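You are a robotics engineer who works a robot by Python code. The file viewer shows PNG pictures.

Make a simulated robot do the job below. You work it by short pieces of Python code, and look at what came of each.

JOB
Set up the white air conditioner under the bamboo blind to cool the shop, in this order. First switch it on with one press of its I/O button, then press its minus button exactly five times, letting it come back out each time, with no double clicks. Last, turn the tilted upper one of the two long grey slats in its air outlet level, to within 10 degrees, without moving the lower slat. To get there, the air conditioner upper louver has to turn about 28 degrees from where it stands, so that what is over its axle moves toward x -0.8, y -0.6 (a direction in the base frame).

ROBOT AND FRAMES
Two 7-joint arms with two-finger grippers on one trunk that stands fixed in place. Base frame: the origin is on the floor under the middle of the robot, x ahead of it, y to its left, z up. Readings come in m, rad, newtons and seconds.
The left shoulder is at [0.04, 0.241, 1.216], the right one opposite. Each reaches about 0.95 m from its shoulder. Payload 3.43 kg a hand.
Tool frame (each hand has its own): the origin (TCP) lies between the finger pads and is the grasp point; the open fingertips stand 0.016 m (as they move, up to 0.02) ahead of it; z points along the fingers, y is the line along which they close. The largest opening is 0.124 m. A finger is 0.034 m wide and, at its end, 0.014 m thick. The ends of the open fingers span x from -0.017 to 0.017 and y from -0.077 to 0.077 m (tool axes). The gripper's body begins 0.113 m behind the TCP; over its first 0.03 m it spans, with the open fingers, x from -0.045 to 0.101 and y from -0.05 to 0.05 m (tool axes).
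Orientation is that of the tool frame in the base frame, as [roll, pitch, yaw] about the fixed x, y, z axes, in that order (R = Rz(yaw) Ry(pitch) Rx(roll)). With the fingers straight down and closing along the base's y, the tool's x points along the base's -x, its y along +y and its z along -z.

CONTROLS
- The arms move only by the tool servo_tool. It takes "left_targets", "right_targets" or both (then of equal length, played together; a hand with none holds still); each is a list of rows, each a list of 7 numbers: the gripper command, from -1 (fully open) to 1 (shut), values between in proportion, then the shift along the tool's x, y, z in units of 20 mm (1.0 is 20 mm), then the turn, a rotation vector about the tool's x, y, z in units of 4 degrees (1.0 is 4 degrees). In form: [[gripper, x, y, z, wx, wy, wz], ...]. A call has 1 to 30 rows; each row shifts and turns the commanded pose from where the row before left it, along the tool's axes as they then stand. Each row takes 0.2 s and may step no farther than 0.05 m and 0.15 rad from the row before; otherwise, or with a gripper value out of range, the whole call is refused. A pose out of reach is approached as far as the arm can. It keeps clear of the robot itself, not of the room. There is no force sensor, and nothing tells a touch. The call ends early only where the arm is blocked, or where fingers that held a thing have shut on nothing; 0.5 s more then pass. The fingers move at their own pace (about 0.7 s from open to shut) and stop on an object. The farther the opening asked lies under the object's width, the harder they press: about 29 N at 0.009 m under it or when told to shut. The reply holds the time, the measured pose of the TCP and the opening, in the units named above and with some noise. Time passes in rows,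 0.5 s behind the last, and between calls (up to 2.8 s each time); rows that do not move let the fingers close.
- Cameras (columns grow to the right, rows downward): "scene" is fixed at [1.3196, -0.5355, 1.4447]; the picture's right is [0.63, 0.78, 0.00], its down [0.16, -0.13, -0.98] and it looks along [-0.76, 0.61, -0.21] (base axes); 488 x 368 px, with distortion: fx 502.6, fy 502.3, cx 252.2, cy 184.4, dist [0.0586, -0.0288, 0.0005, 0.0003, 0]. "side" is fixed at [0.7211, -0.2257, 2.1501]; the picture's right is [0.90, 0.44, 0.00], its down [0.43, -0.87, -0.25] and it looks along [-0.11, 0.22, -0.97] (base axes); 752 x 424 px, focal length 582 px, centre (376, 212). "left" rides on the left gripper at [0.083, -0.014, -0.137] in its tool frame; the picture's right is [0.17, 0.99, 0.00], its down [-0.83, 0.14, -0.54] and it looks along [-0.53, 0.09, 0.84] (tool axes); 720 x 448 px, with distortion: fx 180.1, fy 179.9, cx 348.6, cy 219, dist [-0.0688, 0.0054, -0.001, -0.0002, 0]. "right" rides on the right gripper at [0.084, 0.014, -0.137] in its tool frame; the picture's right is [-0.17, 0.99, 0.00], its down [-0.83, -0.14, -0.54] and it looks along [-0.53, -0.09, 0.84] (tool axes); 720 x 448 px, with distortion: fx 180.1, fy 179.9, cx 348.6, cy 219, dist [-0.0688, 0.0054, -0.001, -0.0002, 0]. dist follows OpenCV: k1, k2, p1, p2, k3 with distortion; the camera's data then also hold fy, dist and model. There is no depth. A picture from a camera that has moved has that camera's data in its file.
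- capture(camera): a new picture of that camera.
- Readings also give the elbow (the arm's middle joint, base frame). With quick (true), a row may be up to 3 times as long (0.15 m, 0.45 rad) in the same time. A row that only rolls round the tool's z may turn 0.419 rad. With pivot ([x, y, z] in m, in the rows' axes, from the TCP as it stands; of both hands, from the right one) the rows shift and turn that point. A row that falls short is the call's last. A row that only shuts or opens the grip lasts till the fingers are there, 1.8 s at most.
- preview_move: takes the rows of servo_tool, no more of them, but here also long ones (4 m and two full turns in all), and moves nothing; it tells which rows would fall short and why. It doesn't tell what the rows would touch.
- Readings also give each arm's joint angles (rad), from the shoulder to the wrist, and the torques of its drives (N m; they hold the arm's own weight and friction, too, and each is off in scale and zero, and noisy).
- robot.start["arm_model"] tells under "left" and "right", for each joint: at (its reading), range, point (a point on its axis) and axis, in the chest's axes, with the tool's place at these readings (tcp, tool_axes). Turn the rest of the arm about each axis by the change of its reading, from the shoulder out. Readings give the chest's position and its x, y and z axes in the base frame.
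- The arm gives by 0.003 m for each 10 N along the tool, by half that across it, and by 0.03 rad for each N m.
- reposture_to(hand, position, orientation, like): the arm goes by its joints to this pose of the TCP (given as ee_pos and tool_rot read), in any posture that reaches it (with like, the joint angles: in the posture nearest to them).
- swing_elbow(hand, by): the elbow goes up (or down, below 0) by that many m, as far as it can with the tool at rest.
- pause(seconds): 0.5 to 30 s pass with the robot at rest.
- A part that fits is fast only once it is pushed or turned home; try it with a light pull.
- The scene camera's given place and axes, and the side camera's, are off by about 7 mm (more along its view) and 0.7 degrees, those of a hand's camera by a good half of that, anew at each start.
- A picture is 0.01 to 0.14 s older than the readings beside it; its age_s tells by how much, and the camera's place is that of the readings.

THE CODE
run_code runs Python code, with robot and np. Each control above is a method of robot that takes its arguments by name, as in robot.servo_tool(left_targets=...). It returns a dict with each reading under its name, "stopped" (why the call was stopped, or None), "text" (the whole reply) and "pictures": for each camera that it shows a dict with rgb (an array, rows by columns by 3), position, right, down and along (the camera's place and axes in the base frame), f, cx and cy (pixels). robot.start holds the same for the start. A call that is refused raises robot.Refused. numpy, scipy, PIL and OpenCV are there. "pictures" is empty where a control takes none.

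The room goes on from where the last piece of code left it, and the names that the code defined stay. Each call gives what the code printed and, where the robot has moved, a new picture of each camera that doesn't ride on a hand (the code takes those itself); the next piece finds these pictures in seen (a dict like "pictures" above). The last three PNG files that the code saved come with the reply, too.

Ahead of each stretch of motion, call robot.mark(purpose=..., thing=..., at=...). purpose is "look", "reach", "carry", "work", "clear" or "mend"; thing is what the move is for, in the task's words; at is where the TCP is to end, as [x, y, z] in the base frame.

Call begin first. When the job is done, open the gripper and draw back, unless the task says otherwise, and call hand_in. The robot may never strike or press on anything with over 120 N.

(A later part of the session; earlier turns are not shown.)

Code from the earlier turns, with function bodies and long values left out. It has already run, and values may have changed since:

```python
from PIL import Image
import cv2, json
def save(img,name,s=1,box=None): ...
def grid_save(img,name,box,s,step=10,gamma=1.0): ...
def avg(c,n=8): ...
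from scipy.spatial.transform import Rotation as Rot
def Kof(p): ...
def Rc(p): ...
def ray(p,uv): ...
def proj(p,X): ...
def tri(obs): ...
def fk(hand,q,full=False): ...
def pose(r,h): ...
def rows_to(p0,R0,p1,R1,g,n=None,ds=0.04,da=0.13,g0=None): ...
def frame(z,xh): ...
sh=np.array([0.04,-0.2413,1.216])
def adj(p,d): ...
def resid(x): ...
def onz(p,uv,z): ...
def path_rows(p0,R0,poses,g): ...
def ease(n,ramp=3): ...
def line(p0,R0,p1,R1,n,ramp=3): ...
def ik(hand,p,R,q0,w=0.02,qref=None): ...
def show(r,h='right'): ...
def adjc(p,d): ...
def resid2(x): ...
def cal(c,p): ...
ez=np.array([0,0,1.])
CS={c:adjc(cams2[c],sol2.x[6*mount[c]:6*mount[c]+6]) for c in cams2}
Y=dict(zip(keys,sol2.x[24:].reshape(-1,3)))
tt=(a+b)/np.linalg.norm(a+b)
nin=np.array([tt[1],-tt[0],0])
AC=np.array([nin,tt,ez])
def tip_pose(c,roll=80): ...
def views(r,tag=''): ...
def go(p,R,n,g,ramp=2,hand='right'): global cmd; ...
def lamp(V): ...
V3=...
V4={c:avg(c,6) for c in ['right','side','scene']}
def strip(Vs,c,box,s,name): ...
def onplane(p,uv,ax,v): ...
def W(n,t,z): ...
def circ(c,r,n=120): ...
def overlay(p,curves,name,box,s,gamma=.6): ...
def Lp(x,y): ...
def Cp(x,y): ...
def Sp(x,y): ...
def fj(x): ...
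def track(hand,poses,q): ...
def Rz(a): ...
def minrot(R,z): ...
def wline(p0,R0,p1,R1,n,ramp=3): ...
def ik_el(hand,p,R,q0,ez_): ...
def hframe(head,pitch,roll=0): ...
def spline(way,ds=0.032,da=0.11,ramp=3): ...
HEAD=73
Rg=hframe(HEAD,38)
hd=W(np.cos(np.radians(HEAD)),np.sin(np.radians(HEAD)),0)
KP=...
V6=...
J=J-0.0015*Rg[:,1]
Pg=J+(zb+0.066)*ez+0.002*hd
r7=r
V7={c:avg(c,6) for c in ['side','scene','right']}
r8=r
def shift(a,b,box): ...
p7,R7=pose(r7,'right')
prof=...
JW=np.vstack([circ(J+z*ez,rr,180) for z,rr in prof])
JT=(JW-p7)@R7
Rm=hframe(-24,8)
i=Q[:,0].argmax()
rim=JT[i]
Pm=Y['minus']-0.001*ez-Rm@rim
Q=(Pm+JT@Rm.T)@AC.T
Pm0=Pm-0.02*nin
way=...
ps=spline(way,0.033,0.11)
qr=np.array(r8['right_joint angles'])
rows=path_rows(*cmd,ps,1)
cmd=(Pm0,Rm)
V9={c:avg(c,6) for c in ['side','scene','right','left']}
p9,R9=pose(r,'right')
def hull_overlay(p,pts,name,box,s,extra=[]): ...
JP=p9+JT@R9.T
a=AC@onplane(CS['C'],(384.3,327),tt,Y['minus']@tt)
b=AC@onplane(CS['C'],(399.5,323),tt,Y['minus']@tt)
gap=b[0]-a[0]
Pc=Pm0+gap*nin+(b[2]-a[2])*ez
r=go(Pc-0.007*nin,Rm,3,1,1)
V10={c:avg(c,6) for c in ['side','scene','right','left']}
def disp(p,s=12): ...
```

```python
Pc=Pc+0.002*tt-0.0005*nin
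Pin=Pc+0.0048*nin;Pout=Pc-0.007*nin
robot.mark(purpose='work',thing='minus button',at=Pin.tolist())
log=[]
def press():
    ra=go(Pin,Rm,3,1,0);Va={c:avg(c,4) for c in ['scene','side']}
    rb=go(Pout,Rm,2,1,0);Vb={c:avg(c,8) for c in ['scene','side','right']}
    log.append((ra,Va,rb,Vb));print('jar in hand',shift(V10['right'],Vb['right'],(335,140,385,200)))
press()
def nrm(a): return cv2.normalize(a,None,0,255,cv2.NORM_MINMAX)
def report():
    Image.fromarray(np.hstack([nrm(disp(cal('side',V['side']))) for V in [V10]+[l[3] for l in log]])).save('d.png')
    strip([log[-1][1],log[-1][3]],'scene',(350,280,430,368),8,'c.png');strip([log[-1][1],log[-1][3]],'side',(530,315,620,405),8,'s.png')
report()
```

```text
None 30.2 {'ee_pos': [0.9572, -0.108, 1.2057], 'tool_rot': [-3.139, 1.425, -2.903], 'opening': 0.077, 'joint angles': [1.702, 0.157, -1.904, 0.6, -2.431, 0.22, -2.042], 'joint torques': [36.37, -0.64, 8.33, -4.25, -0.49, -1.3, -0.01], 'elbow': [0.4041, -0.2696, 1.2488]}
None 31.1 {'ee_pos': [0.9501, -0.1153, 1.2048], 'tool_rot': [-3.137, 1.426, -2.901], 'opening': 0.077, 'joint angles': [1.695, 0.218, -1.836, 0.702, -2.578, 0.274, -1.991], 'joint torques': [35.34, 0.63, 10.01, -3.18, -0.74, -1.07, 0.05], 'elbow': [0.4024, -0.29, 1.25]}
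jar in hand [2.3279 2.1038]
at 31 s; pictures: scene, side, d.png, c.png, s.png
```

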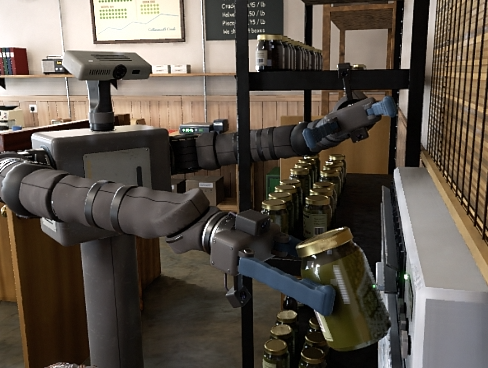

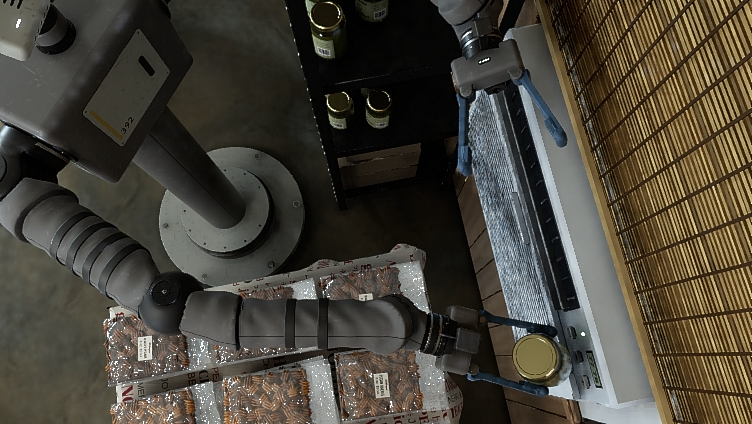

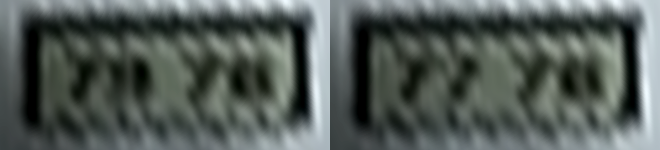

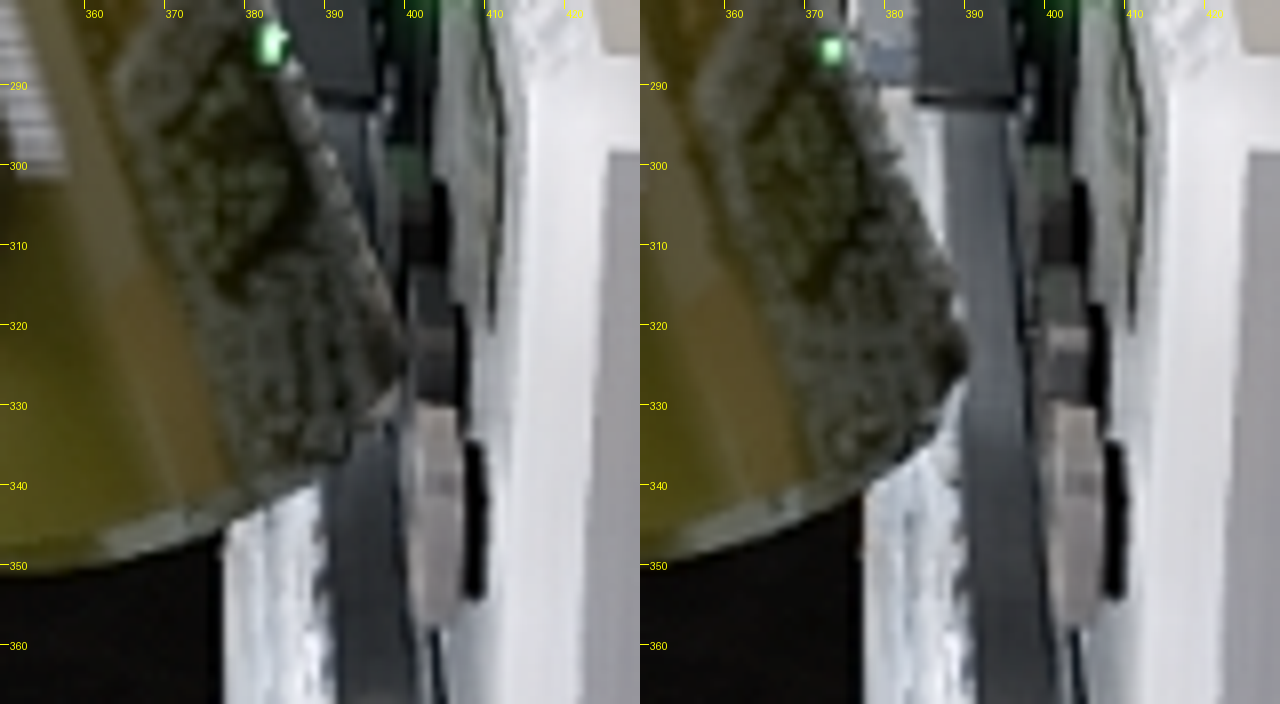

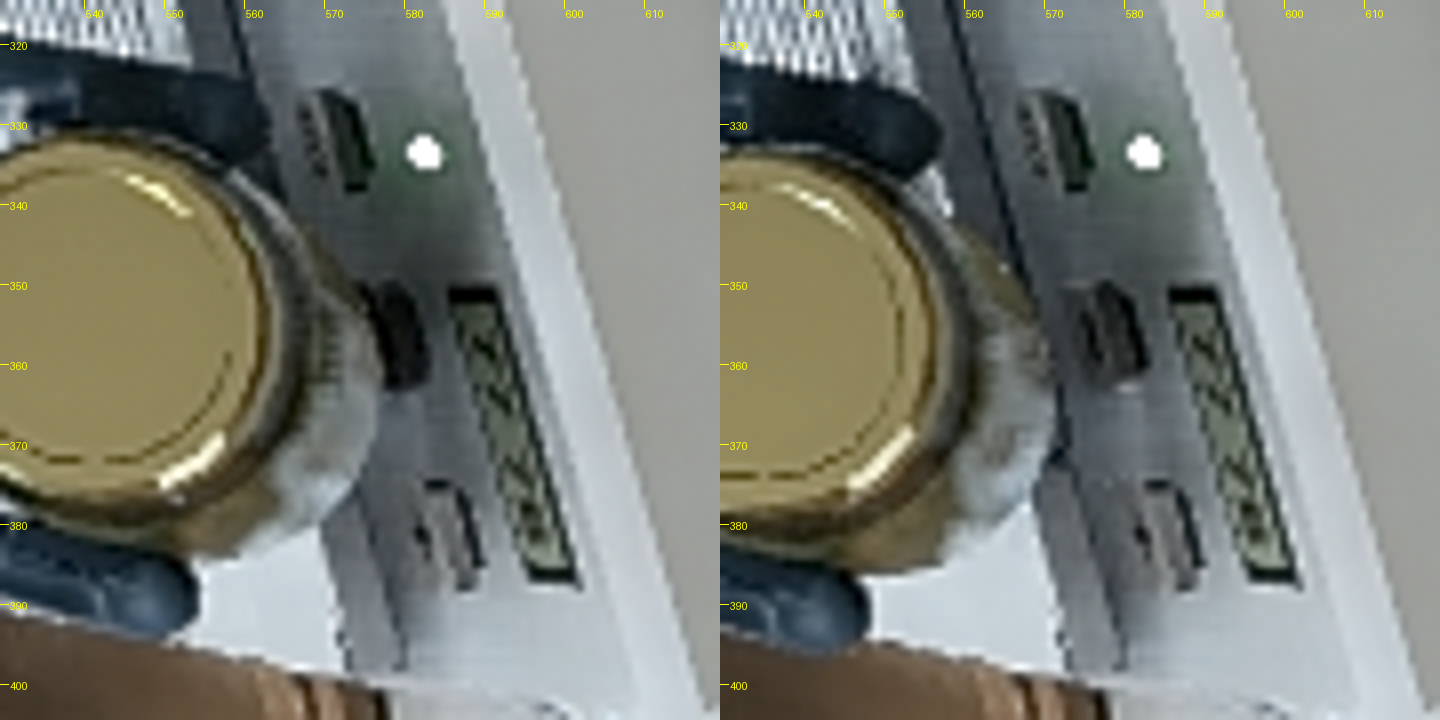

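```python
pb,Rb=pose(log[-1][2],'right')
JT2=(JT+Rm.T@(0.0035*nin-0.003*ez))@Rot.from_rotvec([0,np.radians(4.3),0]).as_matrix().T
hull_overlay(cal('scene',log[-1][3]['scene']),pb+JT2@Rb.T,'c.png',(280,210,440,368),6)
hull_overlay(cal('side',log[-1][3]['side']),pb+JT2@Rb.T,'s.png',(490,300,630,420),7)
strip([V10,log[-1][3]],'right',(270,100,440,310),4,'r.png')
for head,pitch in [(-24,-10),(-20,-10),(-24,-14),(-20,-14)]:
    Rn=hframe(head,pitch);Q=JT2@Rn.T@AC.T;i=Q[:,0].argmax()
    Pn=Y['minus']-Rn@JT2[i]
    ps=line(*cmd,Pn-0.008*nin,Rn,5,1)+[(Pn+0.007*nin,Rn)]
    print(head,pitch,Q[i],np.linalg.norm(Pn+0.005*nin-.245*Rn[:,2]-sh),[round(((p+JT2@R.T)@nin).max(),4) for p,R in ps],robot.preview_move(right_targets=path_rows(*cmd,ps,1))['text'])
    print([q.round(2) for q,a,b in track('right',ps,np.array(log[-1][2]['right_joint angles']))])
```

```text
-24 -10 [ 0.0714 -0.0085 -0.026 ] 0.6866525212147822 [np.float64(0.746), np.float64(0.7468), np.float64(0.7475), np.float64(0.7478), np.float64(0.7479), np.float64(0.7629)] right hand would fall short: row 3, 4 (row 3: joint 5, 7 at its end (1 is at the shoulder); short by 0.003 m and 0.052 rad; another posture of the arm reaches the last pose)
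[array([ 1.63,  0.24, -1.69,  0.73, -2.81,  0.3 , -1.92]), array([ 1.29,  0.14, -0.72,  0.75, -2.86,  0.38, -2.86]), array([ 1.22,  0.09, -0.54,  0.75, -2.86,  0.28, -3.  ]), array([ 1.18,  0.07, -0.49,  0.73, -2.86,  0.14, -3.  ]), array([ 1.17,  0.06, -0.46,  0.72, -2.86,  0.08, -3.  ]), array([ 1.23,  0.01, -0.46,  0.57, -2.85,  0.  , -2.99])]
-20 -10 [ 0.0719 -0.0071 -0.0247] 0.6899771713544651 [np.float64(0.746), np.float64(0.7468), np.float64(0.7475), np.float64(0.7479), np.float64(0.7479), np.float64(0.7629)] every row is in reach
[array([ 1.63,  0.25, -1.7 ,  0.73, -2.79,  0.29, -1.93]), array([ 1.38,  0.22, -1.06,  0.75, -2.86,  0.3 , -2.48]), array([ 1.28,  0.17, -0.8 ,  0.74, -2.86,  0.21, -2.71]), array([ 1.24,  0.15, -0.72,  0.71, -2.86,  0.08, -2.72]), array([ 1.22,  0.14, -0.7 ,  0.69, -2.86,  0.  , -2.71]), array([ 1.29,  0.09, -0.76,  0.52, -2.83, -0.09, -2.65])]
-24 -14 [ 0.0729 -0.008  -0.0217] 0.691465438137137 [np.float64(0.7461), np.float64(0.7471), np.float64(0.7478), np.float64(0.748), np.float64(0.7479), np.float64(0.7629)] right hand would fall short: row 2, 3, 4 (row 2: joint 5 at its end (1 is at the shoulder); short by 0.004 m and 0.07 rad; another posture of the arm reaches the last pose)
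[array([ 1.62,  0.25, -1.67,  0.74, -2.85,  0.3 , -1.91]), array([ 1.25,  0.1 , -0.58,  0.76, -2.86,  0.36, -3.  ]), array([ 1.2 ,  0.08, -0.51,  0.74, -2.86,  0.2 , -3.  ]), array([ 1.16,  0.05, -0.44,  0.7 , -2.86,  0.03, -3.  ]), array([ 1.15,  0.03, -0.41,  0.67, -2.86, -0.05, -3.  ]), array([ 1.23, -0.01, -0.45,  0.49, -2.84, -0.16, -2.94])]
-20 -14 [ 0.0734 -0.0064 -0.0202] 0.6949322361705066 [np.float64(0.7461), np.float64(0.7472), np.float64(0.7479), np.float64(0.748), np.float64(0.7479), np.float64(0.7629)] every row is in reach
[array([ 1.62,  0.25, -1.67,  0.74, -2.83,  0.29, -1.92]), array([ 1.32,  0.19, -0.87,  0.75, -2.86,  0.3 , -2.67]), array([ 1.23,  0.14, -0.69,  0.73, -2.86,  0.16, -2.79]), array([ 1.21,  0.12, -0.65,  0.68, -2.84, -0.03, -2.77]), array([ 1.2 ,  0.11, -0.64,  0.63, -2.83, -0.13, -2.75]), array([ 1.29,  0.05, -0.68,  0.42, -2.81, -0.25, -2.67])]
at 31 s; pictures: scene, side, c.png, s.png, r.png
```

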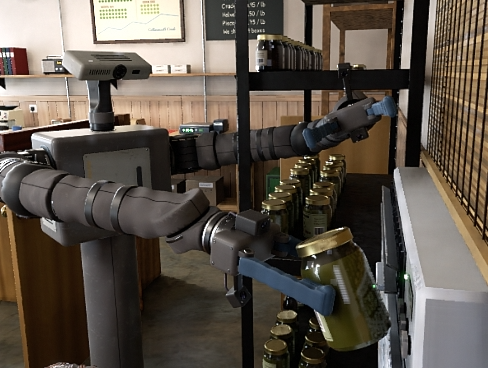

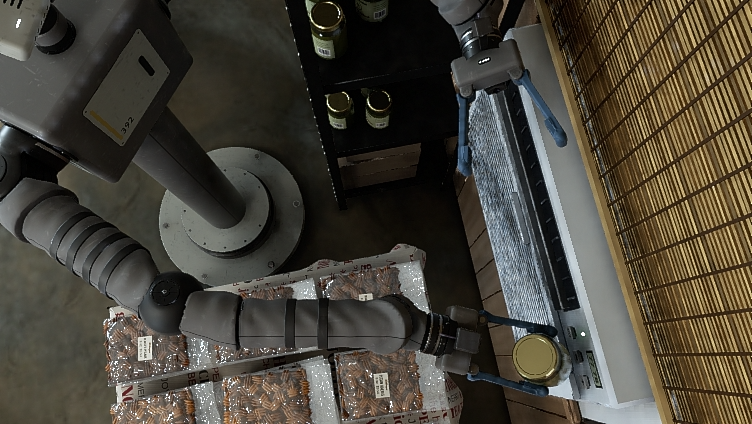

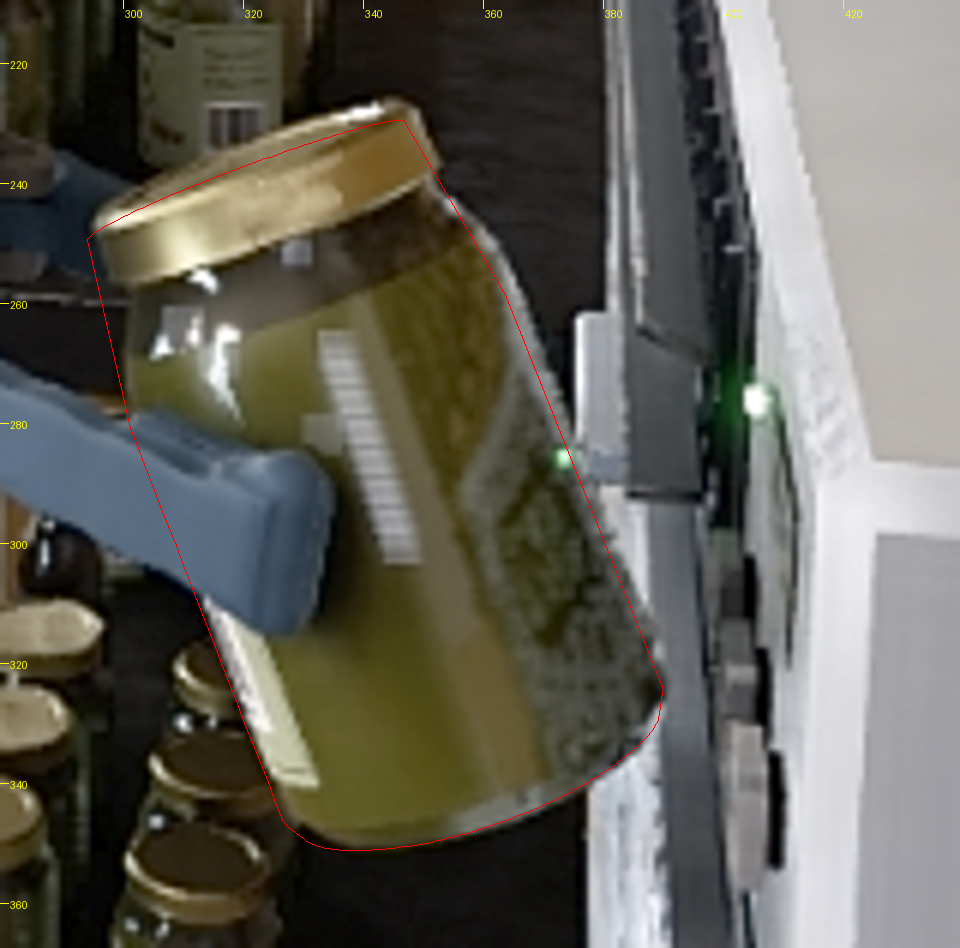

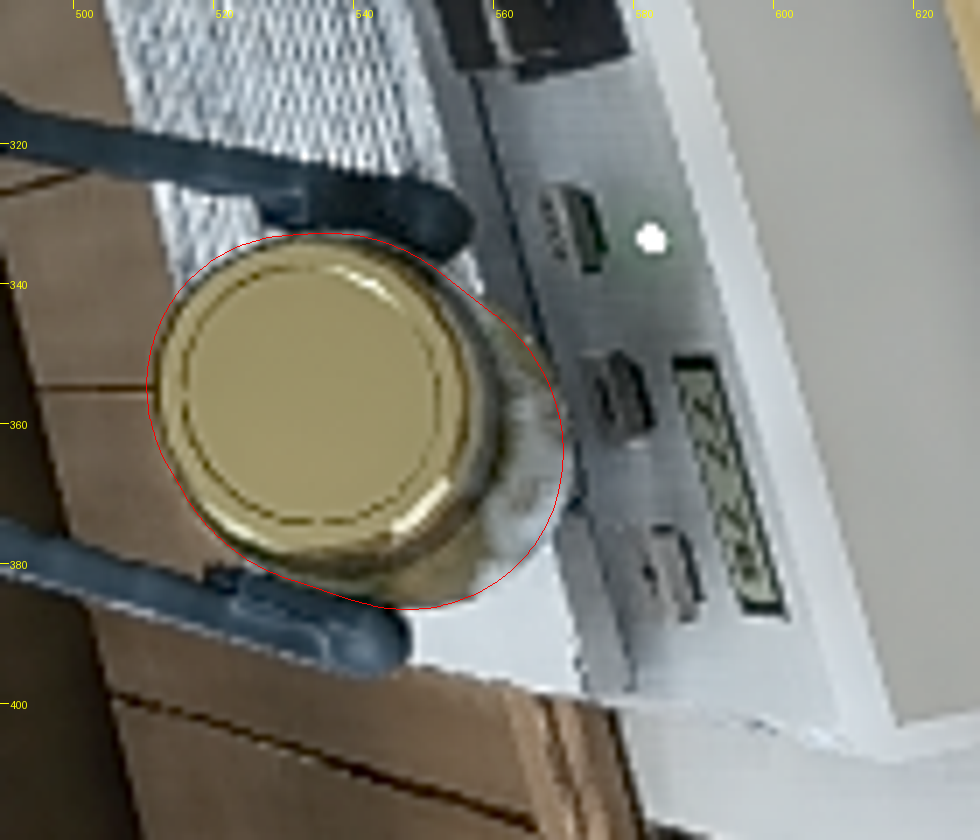

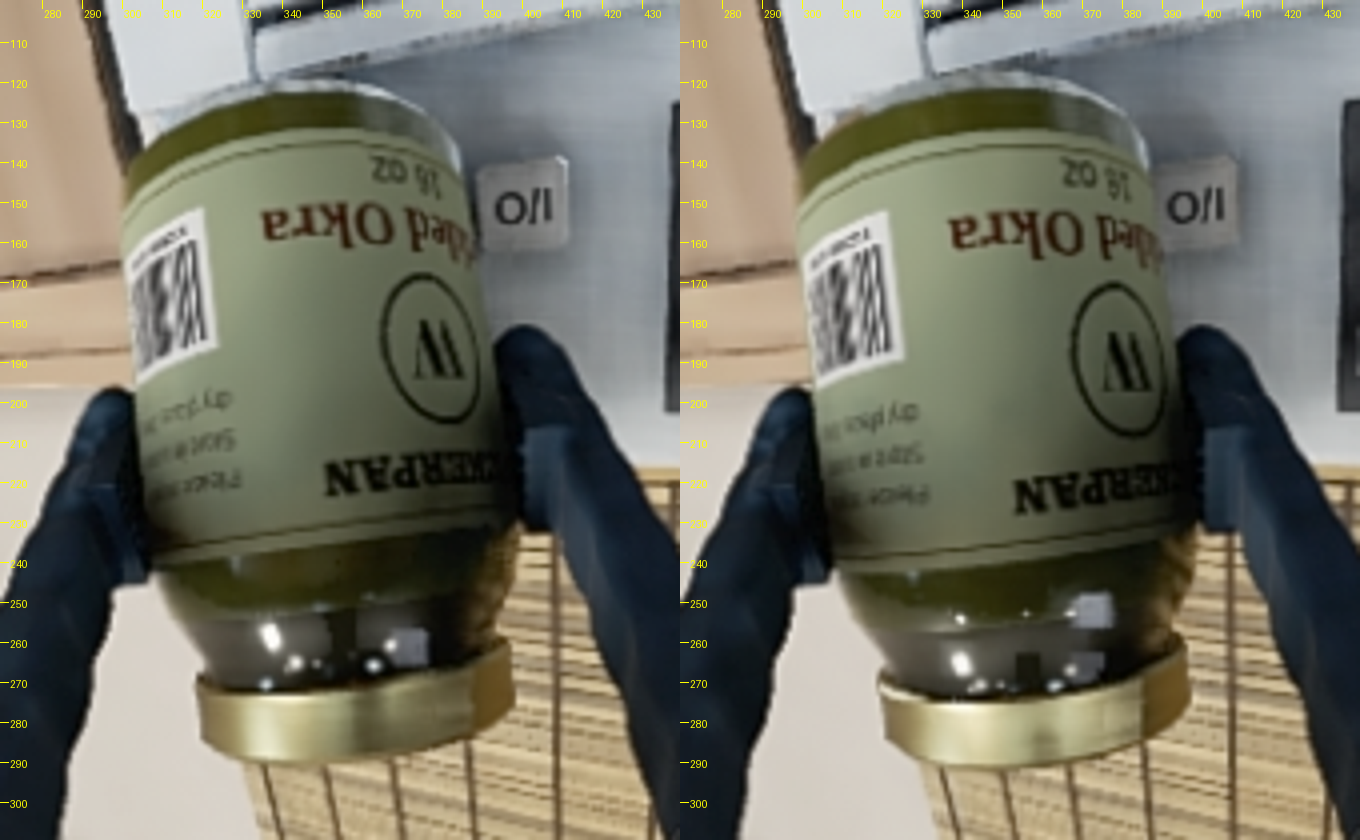

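```python
def through(pts,R,g):
    global cmd
    r=robot.servo_tool(right_targets=path_rows(*cmd,[(p,R) for p in pts],g));cmd=(pts[-1].copy(),R);show(r);return r
def press2(Pin):
    robot.mark(purpose='work',thing='minus button',at=Pin.tolist())
    ra=through([Pin+W(-0.0095,0.001,0.006),Pin+W(-0.005,0.0007,0.004),Pin],Rm,1);Va={c:avg(c,4) for c in ['scene','side']}
    rb=through([Pin+W(-0.007,0,-0.0005),Pin+W(-0.012,0.001,0.003)],Rm,1);Vb={c:avg(c,8) for c in ['scene','side','right']}
    log.append((ra,Va,rb,Vb));print('jar in hand',shift(V10['right'],Vb['right'],(335,140,385,200)),AC@pose(ra,'right')[0],AC@pose(rb,'right')[0])
print(AC@pose(log[0][0],'right')[0],AC@pose(log[0][2],'right')[0])
Pin=Pout+W(0.0145,-0.001,-0.0005)
press2(Pin);report()
```

```text
[ 0.6945 -0.6675  1.2057] [ 0.6844 -0.669   1.2048]
None 32.1 {'ee_pos': [0.9621, -0.1056, 1.2069], 'tool_rot': [-3.137, 1.425, -2.901], 'opening': 0.0766, 'joint angles': [1.709, 0.124, -1.969, 0.539, -2.297, 0.178, -2.093], 'joint torques': [35.98, -0.44, 7.33, -5.15, -0.38, -1.33, 0.01], 'elbow': [0.4073, -0.2612, 1.2541]}
None 33.1 {'ee_pos': [0.9509, -0.1125, 1.2099], 'tool_rot': [3.136, 1.427, -2.912], 'opening': 0.0766, 'joint angles': [1.705, 0.202, -1.861, 0.674, -2.522, 0.258, -2.011], 'joint torques': [35.59, 0.8, 9.4, -3.46, -0.68, -0.94, 0.05], 'elbow': [0.4046, -0.2855, 1.2564]}
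jar in hand [4.9558 4.7285] [ 0.6999 -0.6686  1.2069] [ 0.6868 -0.6672  1.2099]
at 33 s; pictures: scene, side, d.png, c.png, s.png
```

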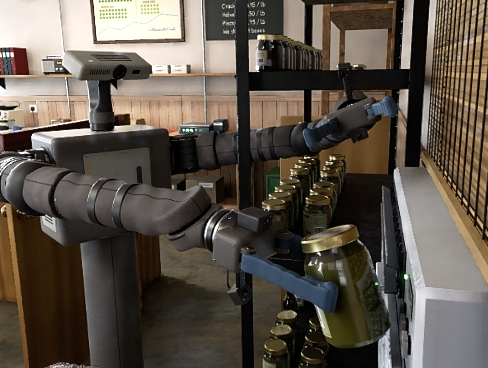

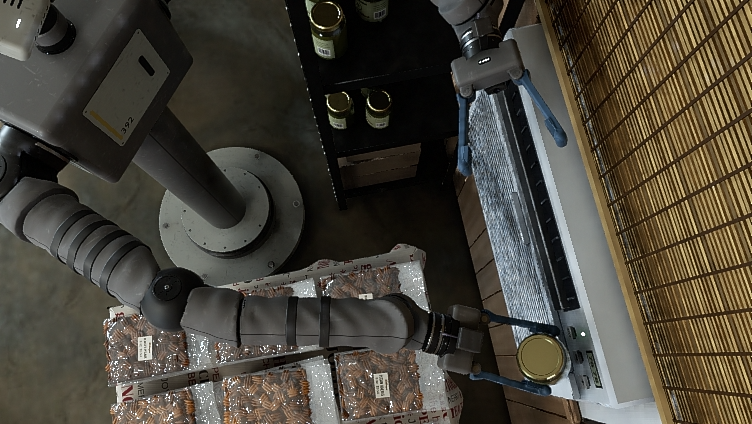

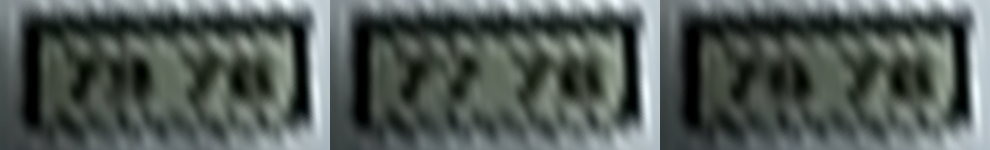

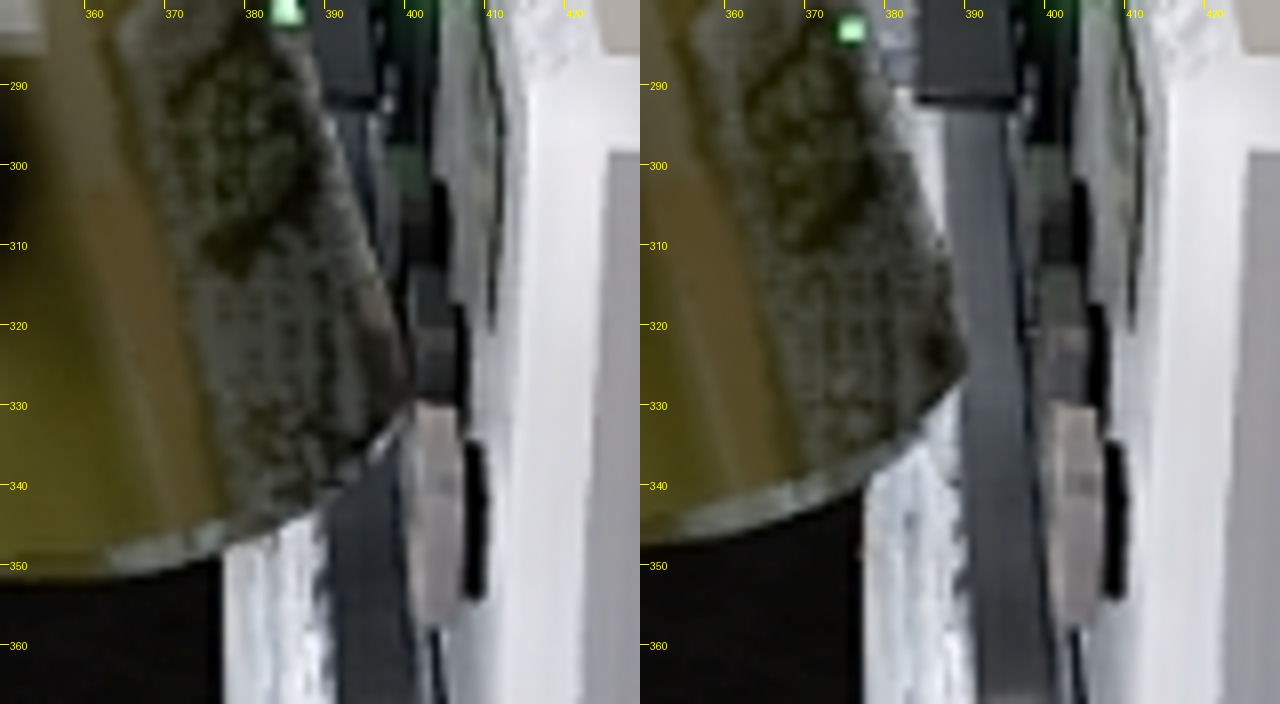

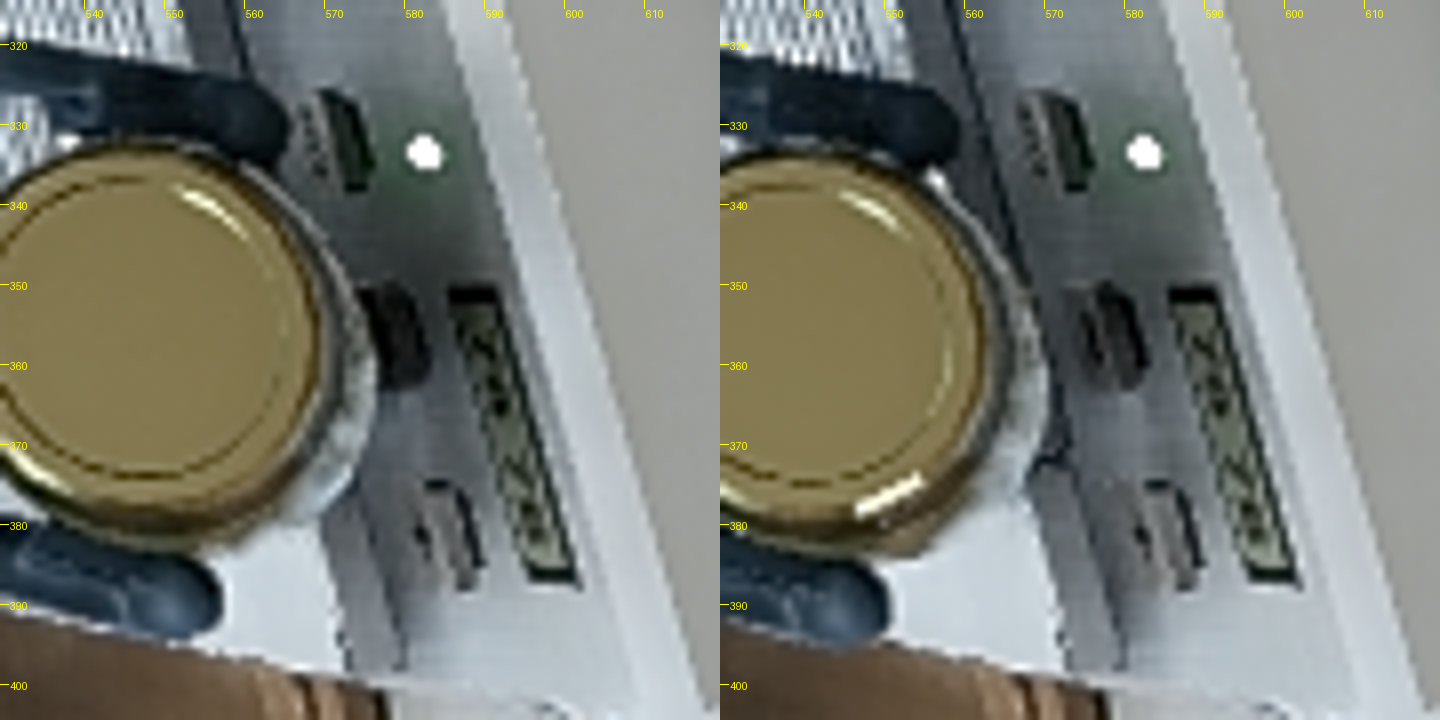

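```python
def row(V,y0,y1): return V['scene']['rgb'][y0:y1,395:413].mean((0,2)).round()
print(np.arange(395,413))
for nm,V in [('V10',V10),('in1',log[0][1]),('out1',log[0][3]),('in2',log[1][1]),('out2',log[1][3])]: print(nm,row(V,313,317),row(V,319,323))
for nm,V in [('io out',V4),('io in',V3)]: print(nm,row(V,298,301),row(V,305,309))
def big(V,c,box,s,g=.6):
    grid_save(V[c]['rgb'],'/tmp/t.bmp',box,s,10,g);return np.array(Image.open('/tmp/t.bmp'))
Image.fromarray(np.hstack([big(V,'scene',(388,295,414,345),12) for V in [V10,log[0][1],log[1][1],log[1][3],V3]])).save('c.png')
Image.fromarray(np.hstack([big(V,'side',(580,348,606,390),12,.7) for V in [V10,log[0][3],log[1][3]]])).save('s.png')
strip([V10,log[-1][3]],'right',(270,100,440,310),4,'r.png')
```

```text
[395 396 397 398 399 400 401 402 403 404 405 406 407 408 409 410 411 412]
V10 [ 64.  43.  20.  72.  36.  42.  45.  44.  45.  42.  15.  60.  94.  96.  97. 106.  30. 122.] [ 69.  70.   7.  29.  36.  44.  52.  45.  50.  52.  37.   5.   1.  45. 126. 128.  98. 149.]
in1 [ 55.  54.  63.  41.  13.   1.  37.  24.  21.  19.  16.  53.  82.  82.  84. 100.  29. 117.] [ 22.  25.  26.  31.  40.  23.  44.  42.  36.  34.  33.  32.   1.  41. 114. 119.  93. 144.]
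out1 [ 71.  48.  18.  59.  34.  44.  48.  46.  46.  44.  16.  63.  99.  98. 100. 108.  31. 124.] [ 71.  68.   7.  32.  36.  50.  82.  82.  77.  78.  61.  11.   0.  48. 134. 134. 102. 153.]
in2 [ 57.  65.  61.  33.  12.   1.  37.  26.  23.  20.  15.  54.  81.  80.  82.  98.  29. 117.] [ 26.  36.  41.  50.  35.   4.  41.  37.  37.  33.  34.  30.   0.  40. 114. 119.  92. 142.]
out2 [ 64.  43.  17.  53.  31.  42.  44.  43.  42.  37.  13.  61.  92.  93.  96. 104.  30. 122.] [ 65.  61.   5.  30.  38.  49.  62.  57.  63.  66.  46.   7.   0.  47. 132. 133. 102. 154.]
io out [ 64.  84.  77.  65. 115. 107. 102. 103.  49. 121. 191. 196. 201. 180. 134.  90. 130.  64.] [ 75.  38.  59.  84.  98.  88.  85.  87.  69.   9.   4. 101. 199. 193. 174. 121. 112.  61.]
io in [ 38.  36.  35.  25.  13.   9. 101. 118. 101. 116. 141. 201. 207. 185. 138.  86. 127.  66.] [ 31.  27.  21.  16.  13.   6.  32.  66.  74.  79.  72. 118. 203. 200. 177. 115.  98.  64.]
at 33 s; pictures: c.png, s.png, r.png
```

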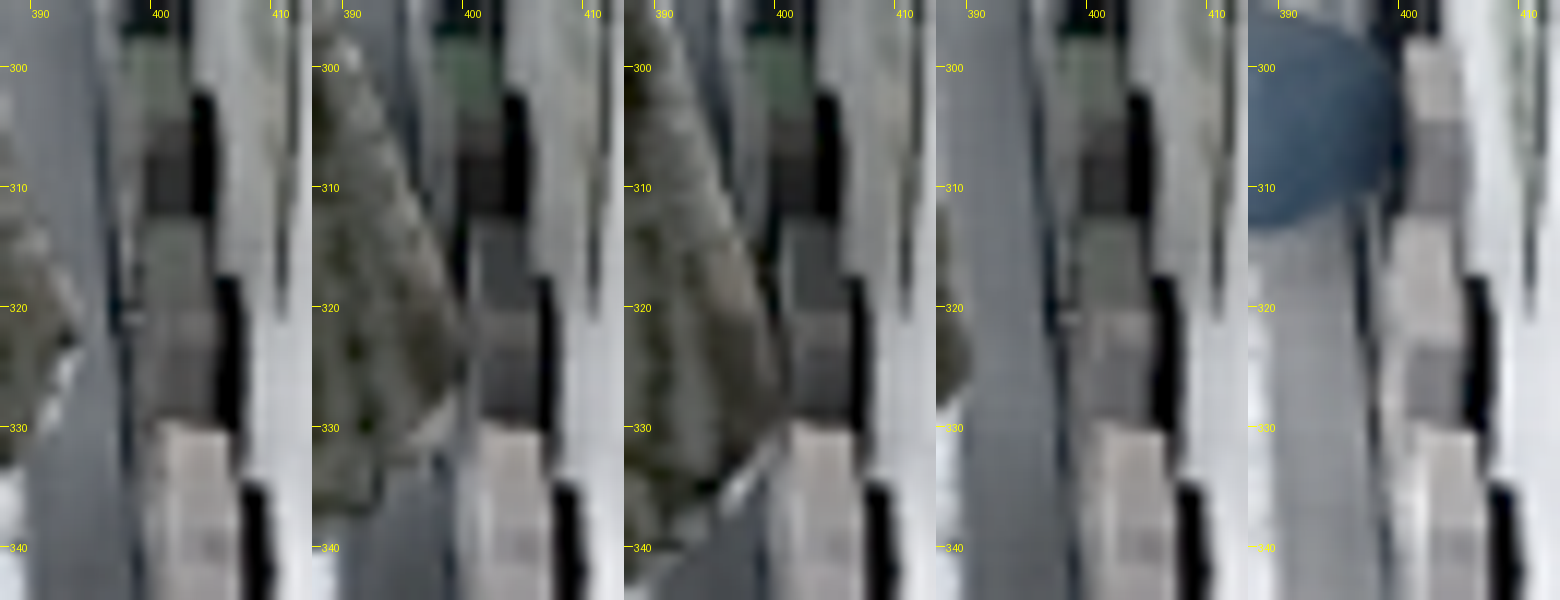

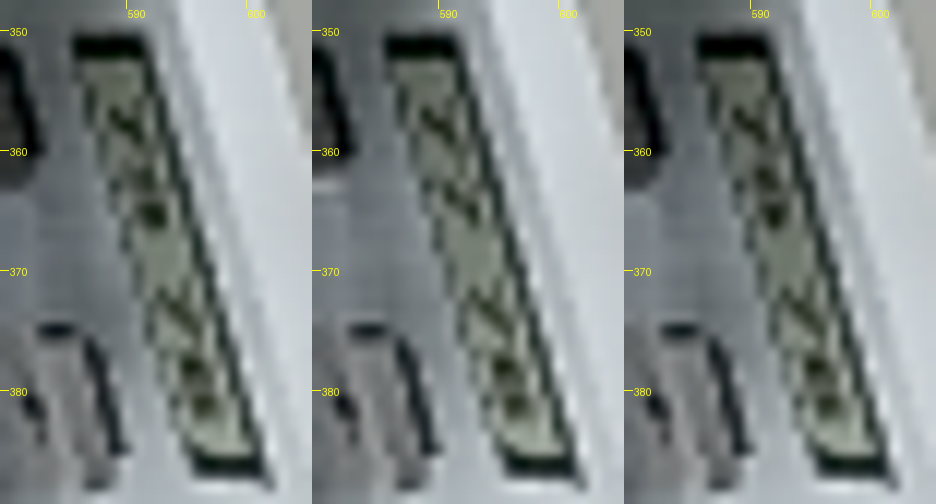

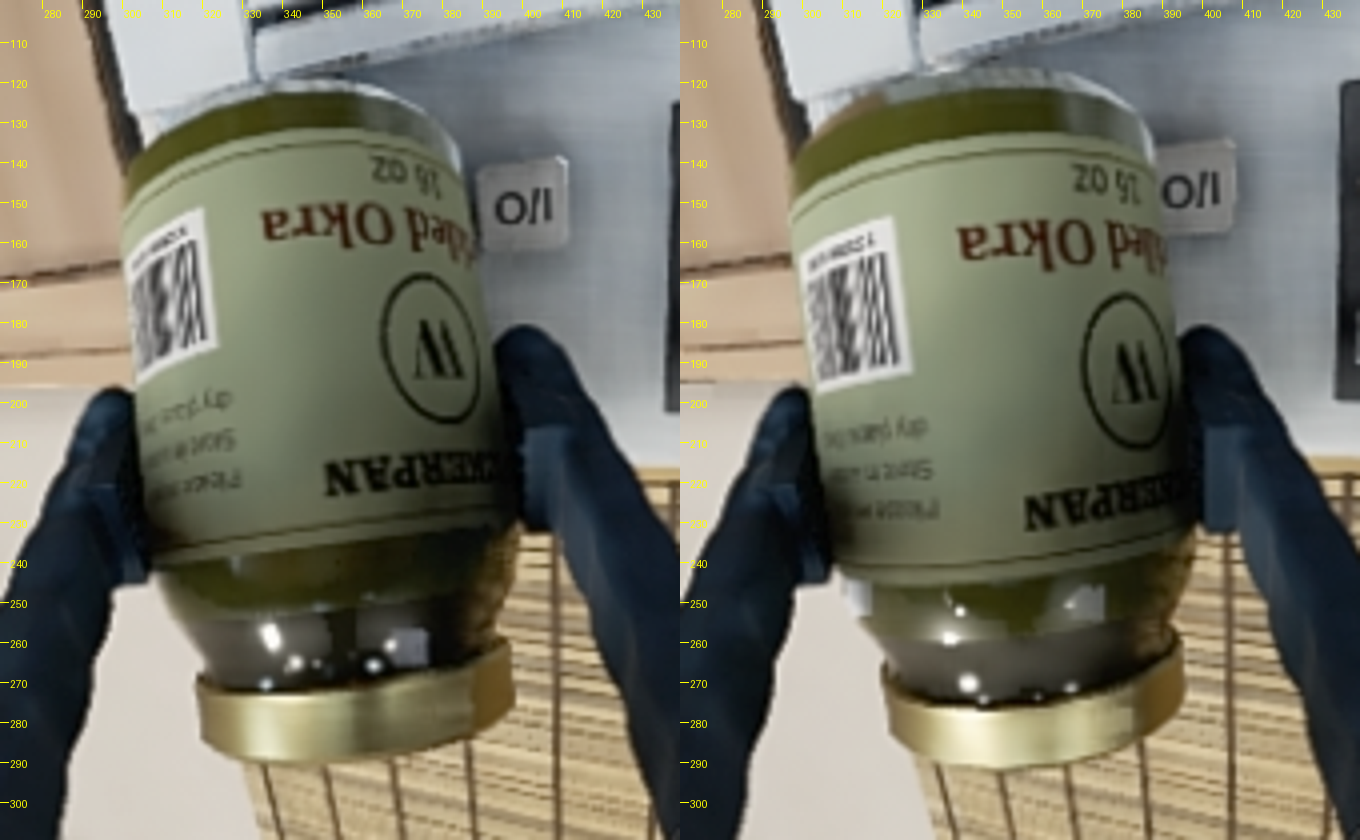

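```python
def press3(Pin):
    robot.mark(purpose='work',thing='minus button',at=Pin.tolist())
    ra=through([Pin+W(-0.0075,0.0007,0.002),Pin+W(-0.0035,0.0003,0.001),Pin],Rm,1);Va={c:avg(c,4) for c in ['scene','side']}
    rb=through([Pin+W(-0.005,0,0.0005),Pin+W(-0.011,0.001,0.003)],Rm,1);Vb={c:avg(c,12) for c in ['scene','side','right']}
    log.append((ra,Va,rb,Vb));print('jar in hand',shift(V10['right'],Vb['right'],(335,140,385,200)),AC@pose(ra,'right')[0],AC@pose(rb,'right')[0])
    print(row(Va,319,323),row(Vb,319,323))
Pin=Pin+W(0.0003,0,0.001)
press3(Pin);report()
Image.fromarray(np.hstack([big(V,'side',(580,348,606,390),10,.7) for V in [V10]+[l[3] for l in log]])).save('s.png')
```

```text
None 34.9 {'ee_pos': [0.9619, -0.1047, 1.208], 'tool_rot': [-3.135, 1.426, -2.901], 'opening': 0.0763, 'joint angles': [1.709, 0.126, -1.96, 0.546, -2.318, 0.188, -2.087], 'joint torques': [36.71, -0.97, 7.59, -4.98, -0.36, -1.36, 0.01], 'elbow': [0.4052, -0.2603, 1.2515]}
None 35.7 {'ee_pos': [0.9537, -0.111, 1.2091], 'tool_rot': [-3.141, 1.428, -2.907], 'opening': 0.0763, 'joint angles': [1.705, 0.19, -1.873, 0.656, -2.498, 0.248, -2.019], 'joint torques': [36.4, 0.92, 9.47, -3.63, -0.71, -1.01, 0.08], 'elbow': [0.4026, -0.282, 1.2568]}
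jar in hand [5.2813 5.0372] [ 0.7003 -0.6677  1.208 ] [ 0.6899 -0.6677  1.2091]
[ 26.  34.  28.  24.  24.   6.  35.  37.  37.  35.  36.  30.   0.  41. 117. 122.  95. 146.] [ 60.  58.   5.  30.  38.  48.  62.  57.  63.  66.  46.   7.   0.  47. 129. 131. 100. 152.]
at 36 s; pictures: scene, side, d.png, c.png, s.png
```

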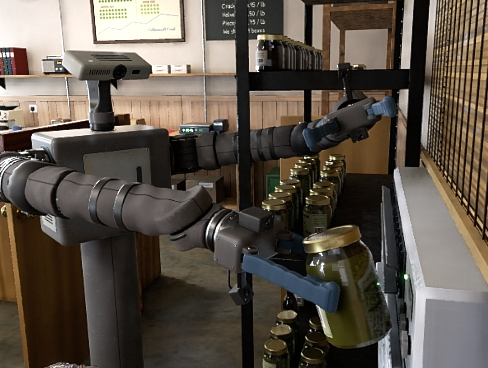

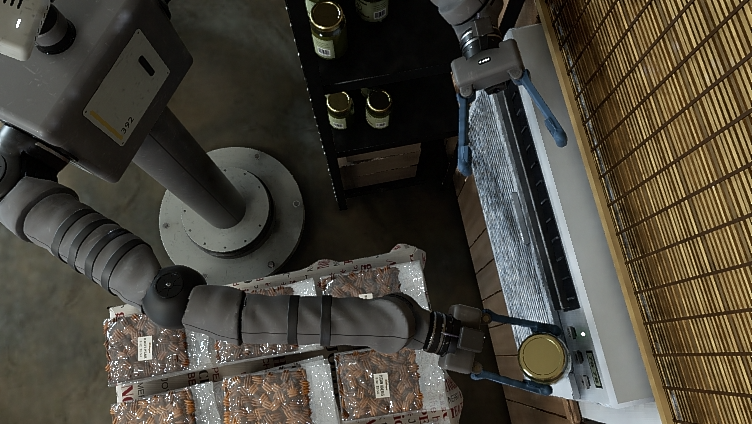

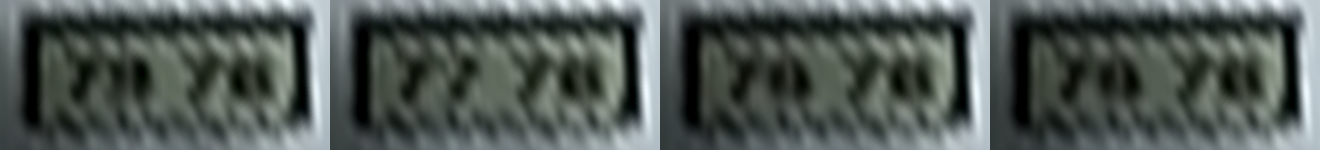

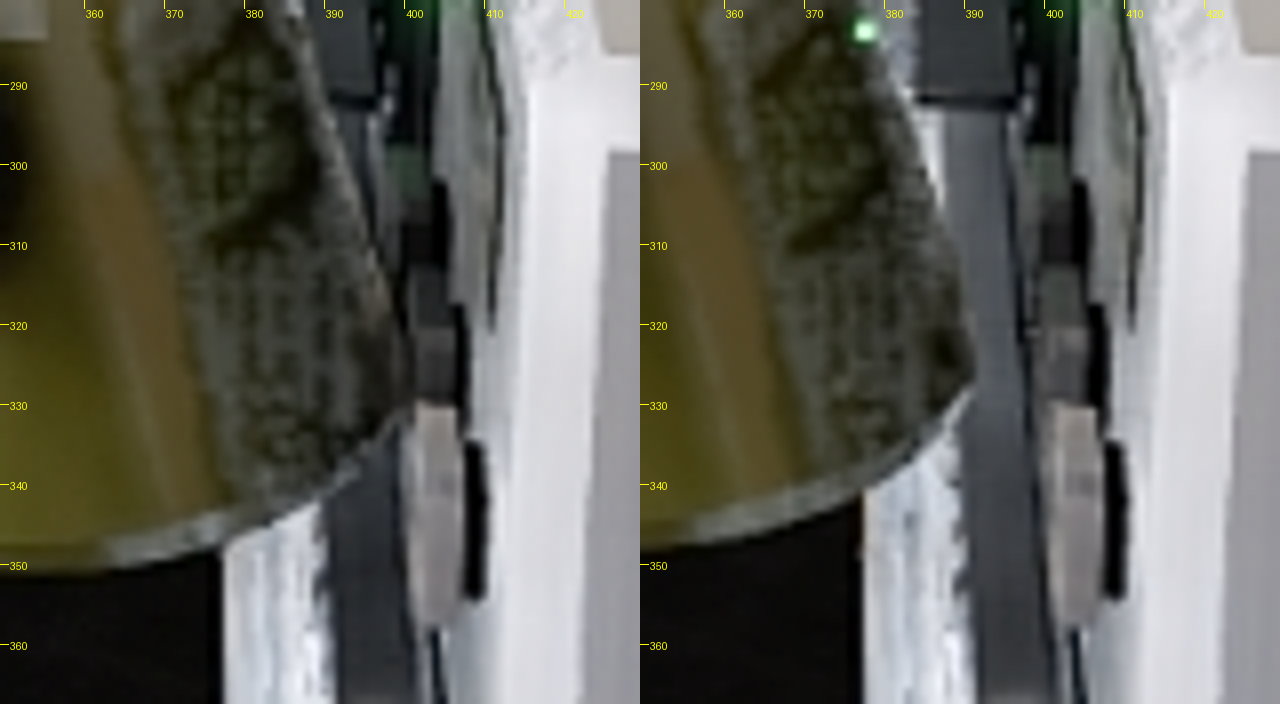

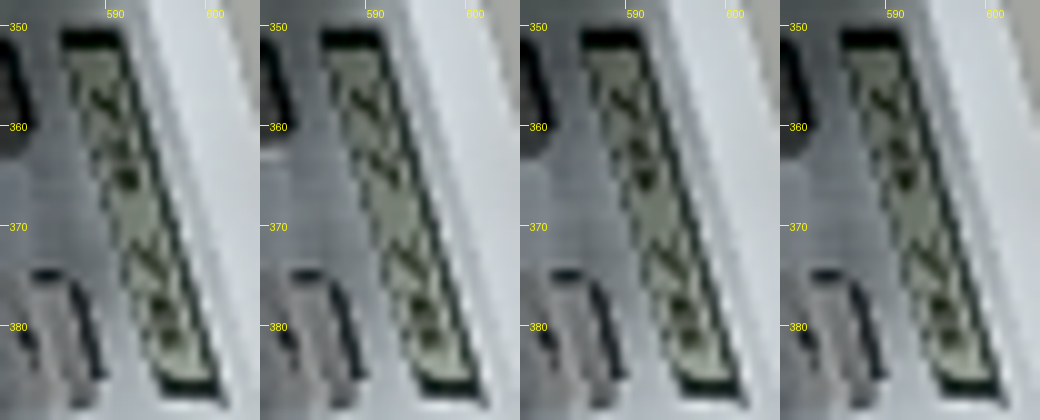

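```python
def dg(V): 
    a=V['side']['rgb'].astype(float).mean(2);return (a[359:369,588:596]/a[353:359,588:592].mean()*100).round().astype(int)
seq=[V10]+[v for l in log for v in (l[1],l[3])]
print(np.array([[np.abs(dg(a)-dg(b)).max() for a in seq] for b in seq]))
print(np.hstack([dg(log[1][3]),dg(log[2][3])-dg(log[1][3])]))
```

```text
[[  0 140 121 201  62 188  63]
 [140   0  73 171 159 168 160]
 [121  73   0 219 140 206 141]
 [201 171 219   0 224  30 223]
 [ 62 159 140 224   0 211   7]
 [188 168 206  30 211   0 210]
 [ 63 160 141 223   7 210   0]]
[[ 70 127 104  32 119  66  72 256   1   2   1  -2  -4  -2   0   1]
 [ 85 131 145  87  89 104  45 273   2   4   2   1   3  -2  -1   1]
 [108 140 126  88 108 175  29 182   3   4   3   0   0  -1   0   0]
 [145 123 106  23  68 180  36 133   7   0   0   1   1   3   0   0]
 [195  57 111  54  43 119  65  47   7   2   4   4   1   2   2   0]
 [183 112 157  92  98  97 159  41   4   2   3   0   0   0  -1  -1]
 [194 125 168  65  21  65 192  38   5   3   1   2   0   2   3  -1]
 [194 213  98 112  17  91 170  70   2   3  -1   1  -1   1   3  -1]
 [179 205 102 170 112 144 152 113   2   3   1   0   1   2  -2   0]
 [181 199  84 161 158 151 153 184   4   0   0  -1  -2   3   5   3]]
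at 36 s; pictures: none, as the robot has not moved
```

```python
def nb(V,box=(582,350,604,390),s=10):
    a=V['side']['rgb'][box[1]:box[3],box[0]:box[2]]
    return np.kron((255*(a/255.)**.7).astype(np.uint8),np.ones((s,s,1),np.uint8))
Image.fromarray(np.hstack([nb(V) for V in seq])).save('s.png')
for V in seq: print(V['side']['rgb'].astype(float).mean(2)[360:368,588:595].round().astype(int),'\n')
Vl=avg('left',8)
grid_save(Vl['rgb'],'l.png',(0,0,720,448),2,40,.8);print(proj(cal('left',Vl),[Y['d_nb'],Y['d_ft'],Y['minus']]))
```

```text
[[ 46  73  76  49  47  58  27]
 [ 57  77  55  70  48  95  18]
 [ 76  67  48  33  24 103  23]
 [102  31  57  37  23  63  38]
 [ 91  59  88  60  44  60  90]
 [101  64  94  39  11  21 109]
 [ 99 110  55  58  19  16 101]
 [ 93 105  54  94  63  68  89]] 

[[38 55 62 33 35 48 22]
 [48 56 54 63 34 77 13]
 [65 53 58 66 45 78 16]
 [86 25 51 18 69 43 32]
 [79 49 73 15 22 42 74]
 [85 54 69 60 24 12 97]
 [84 93 41 66 67 20 68]
 [77 89 44 74 74 58 65]] 

[[ 48  74  82  51  46  60  27]
 [ 60  76  77  82  53  96  18]
 [ 82  64  67  83  56  95  21]
 [111  32  58  33  84  57  37]
 [102  63  89  21  45  56  91]
 [108  69  89  72  46  18 112]
 [106 116  51  90  89  33  86]
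 [100 112  53  87  88  76  82]] 

[[30 44 53 23 34 41 19]
 [40 49 45 30 35 68 10]
 [56 48 38  2 27 76 13]
 [78 22 48  8  9 47 28]
 [70 42 63 37 24 33 63]
 [76 48 64 26  0 17 81]
 [78 88 38 35  1 28 65]
 [72 83 42 68 41 54 56]] 

[[ 44  68  75  45  46  54  23]
 [ 55  72  65  45  55  90  15]
 [ 75  63  54  12  35  93  19]
 [100  29  57  28  22  61  33]
 [ 94  58  81  47  50  50  82]
 [100  64  87  33  11  33  99]
 [100 110  50  58   9  47  88]
 [ 92 106  52  87  58  74  78]] 

[[31 46 51 23 32 39 19]
 [41 48 44 28 33 65 10]
 [56 47 38  2 24 74 11]
 [76 21 48  9  9 45 26]
 [70 43 62 37 24 32 62]
 [77 48 65 26  0 17 78]
 [78 88 39 37  2 27 63]
 [73 86 43 72 48 56 53]] 

[[ 43  67  73  43  45  50  22]
 [ 55  71  64  43  53  86  14]
 [ 75  61  53  12  34  91  18]
 [100  29  57  29  22  60  33]
 [ 92  56  79  46  49  48  78]
 [ 98  63  84  33  10  33  97]
 [ 97 107  48  56   8  45  85]
 [ 90 103  51  84  56  72  74]] 

[[334.3747 210.5926]
 [330.2207 211.3686]
 [338.3962 226.1774]]
at 36 s; pictures: s.png, l.png
```

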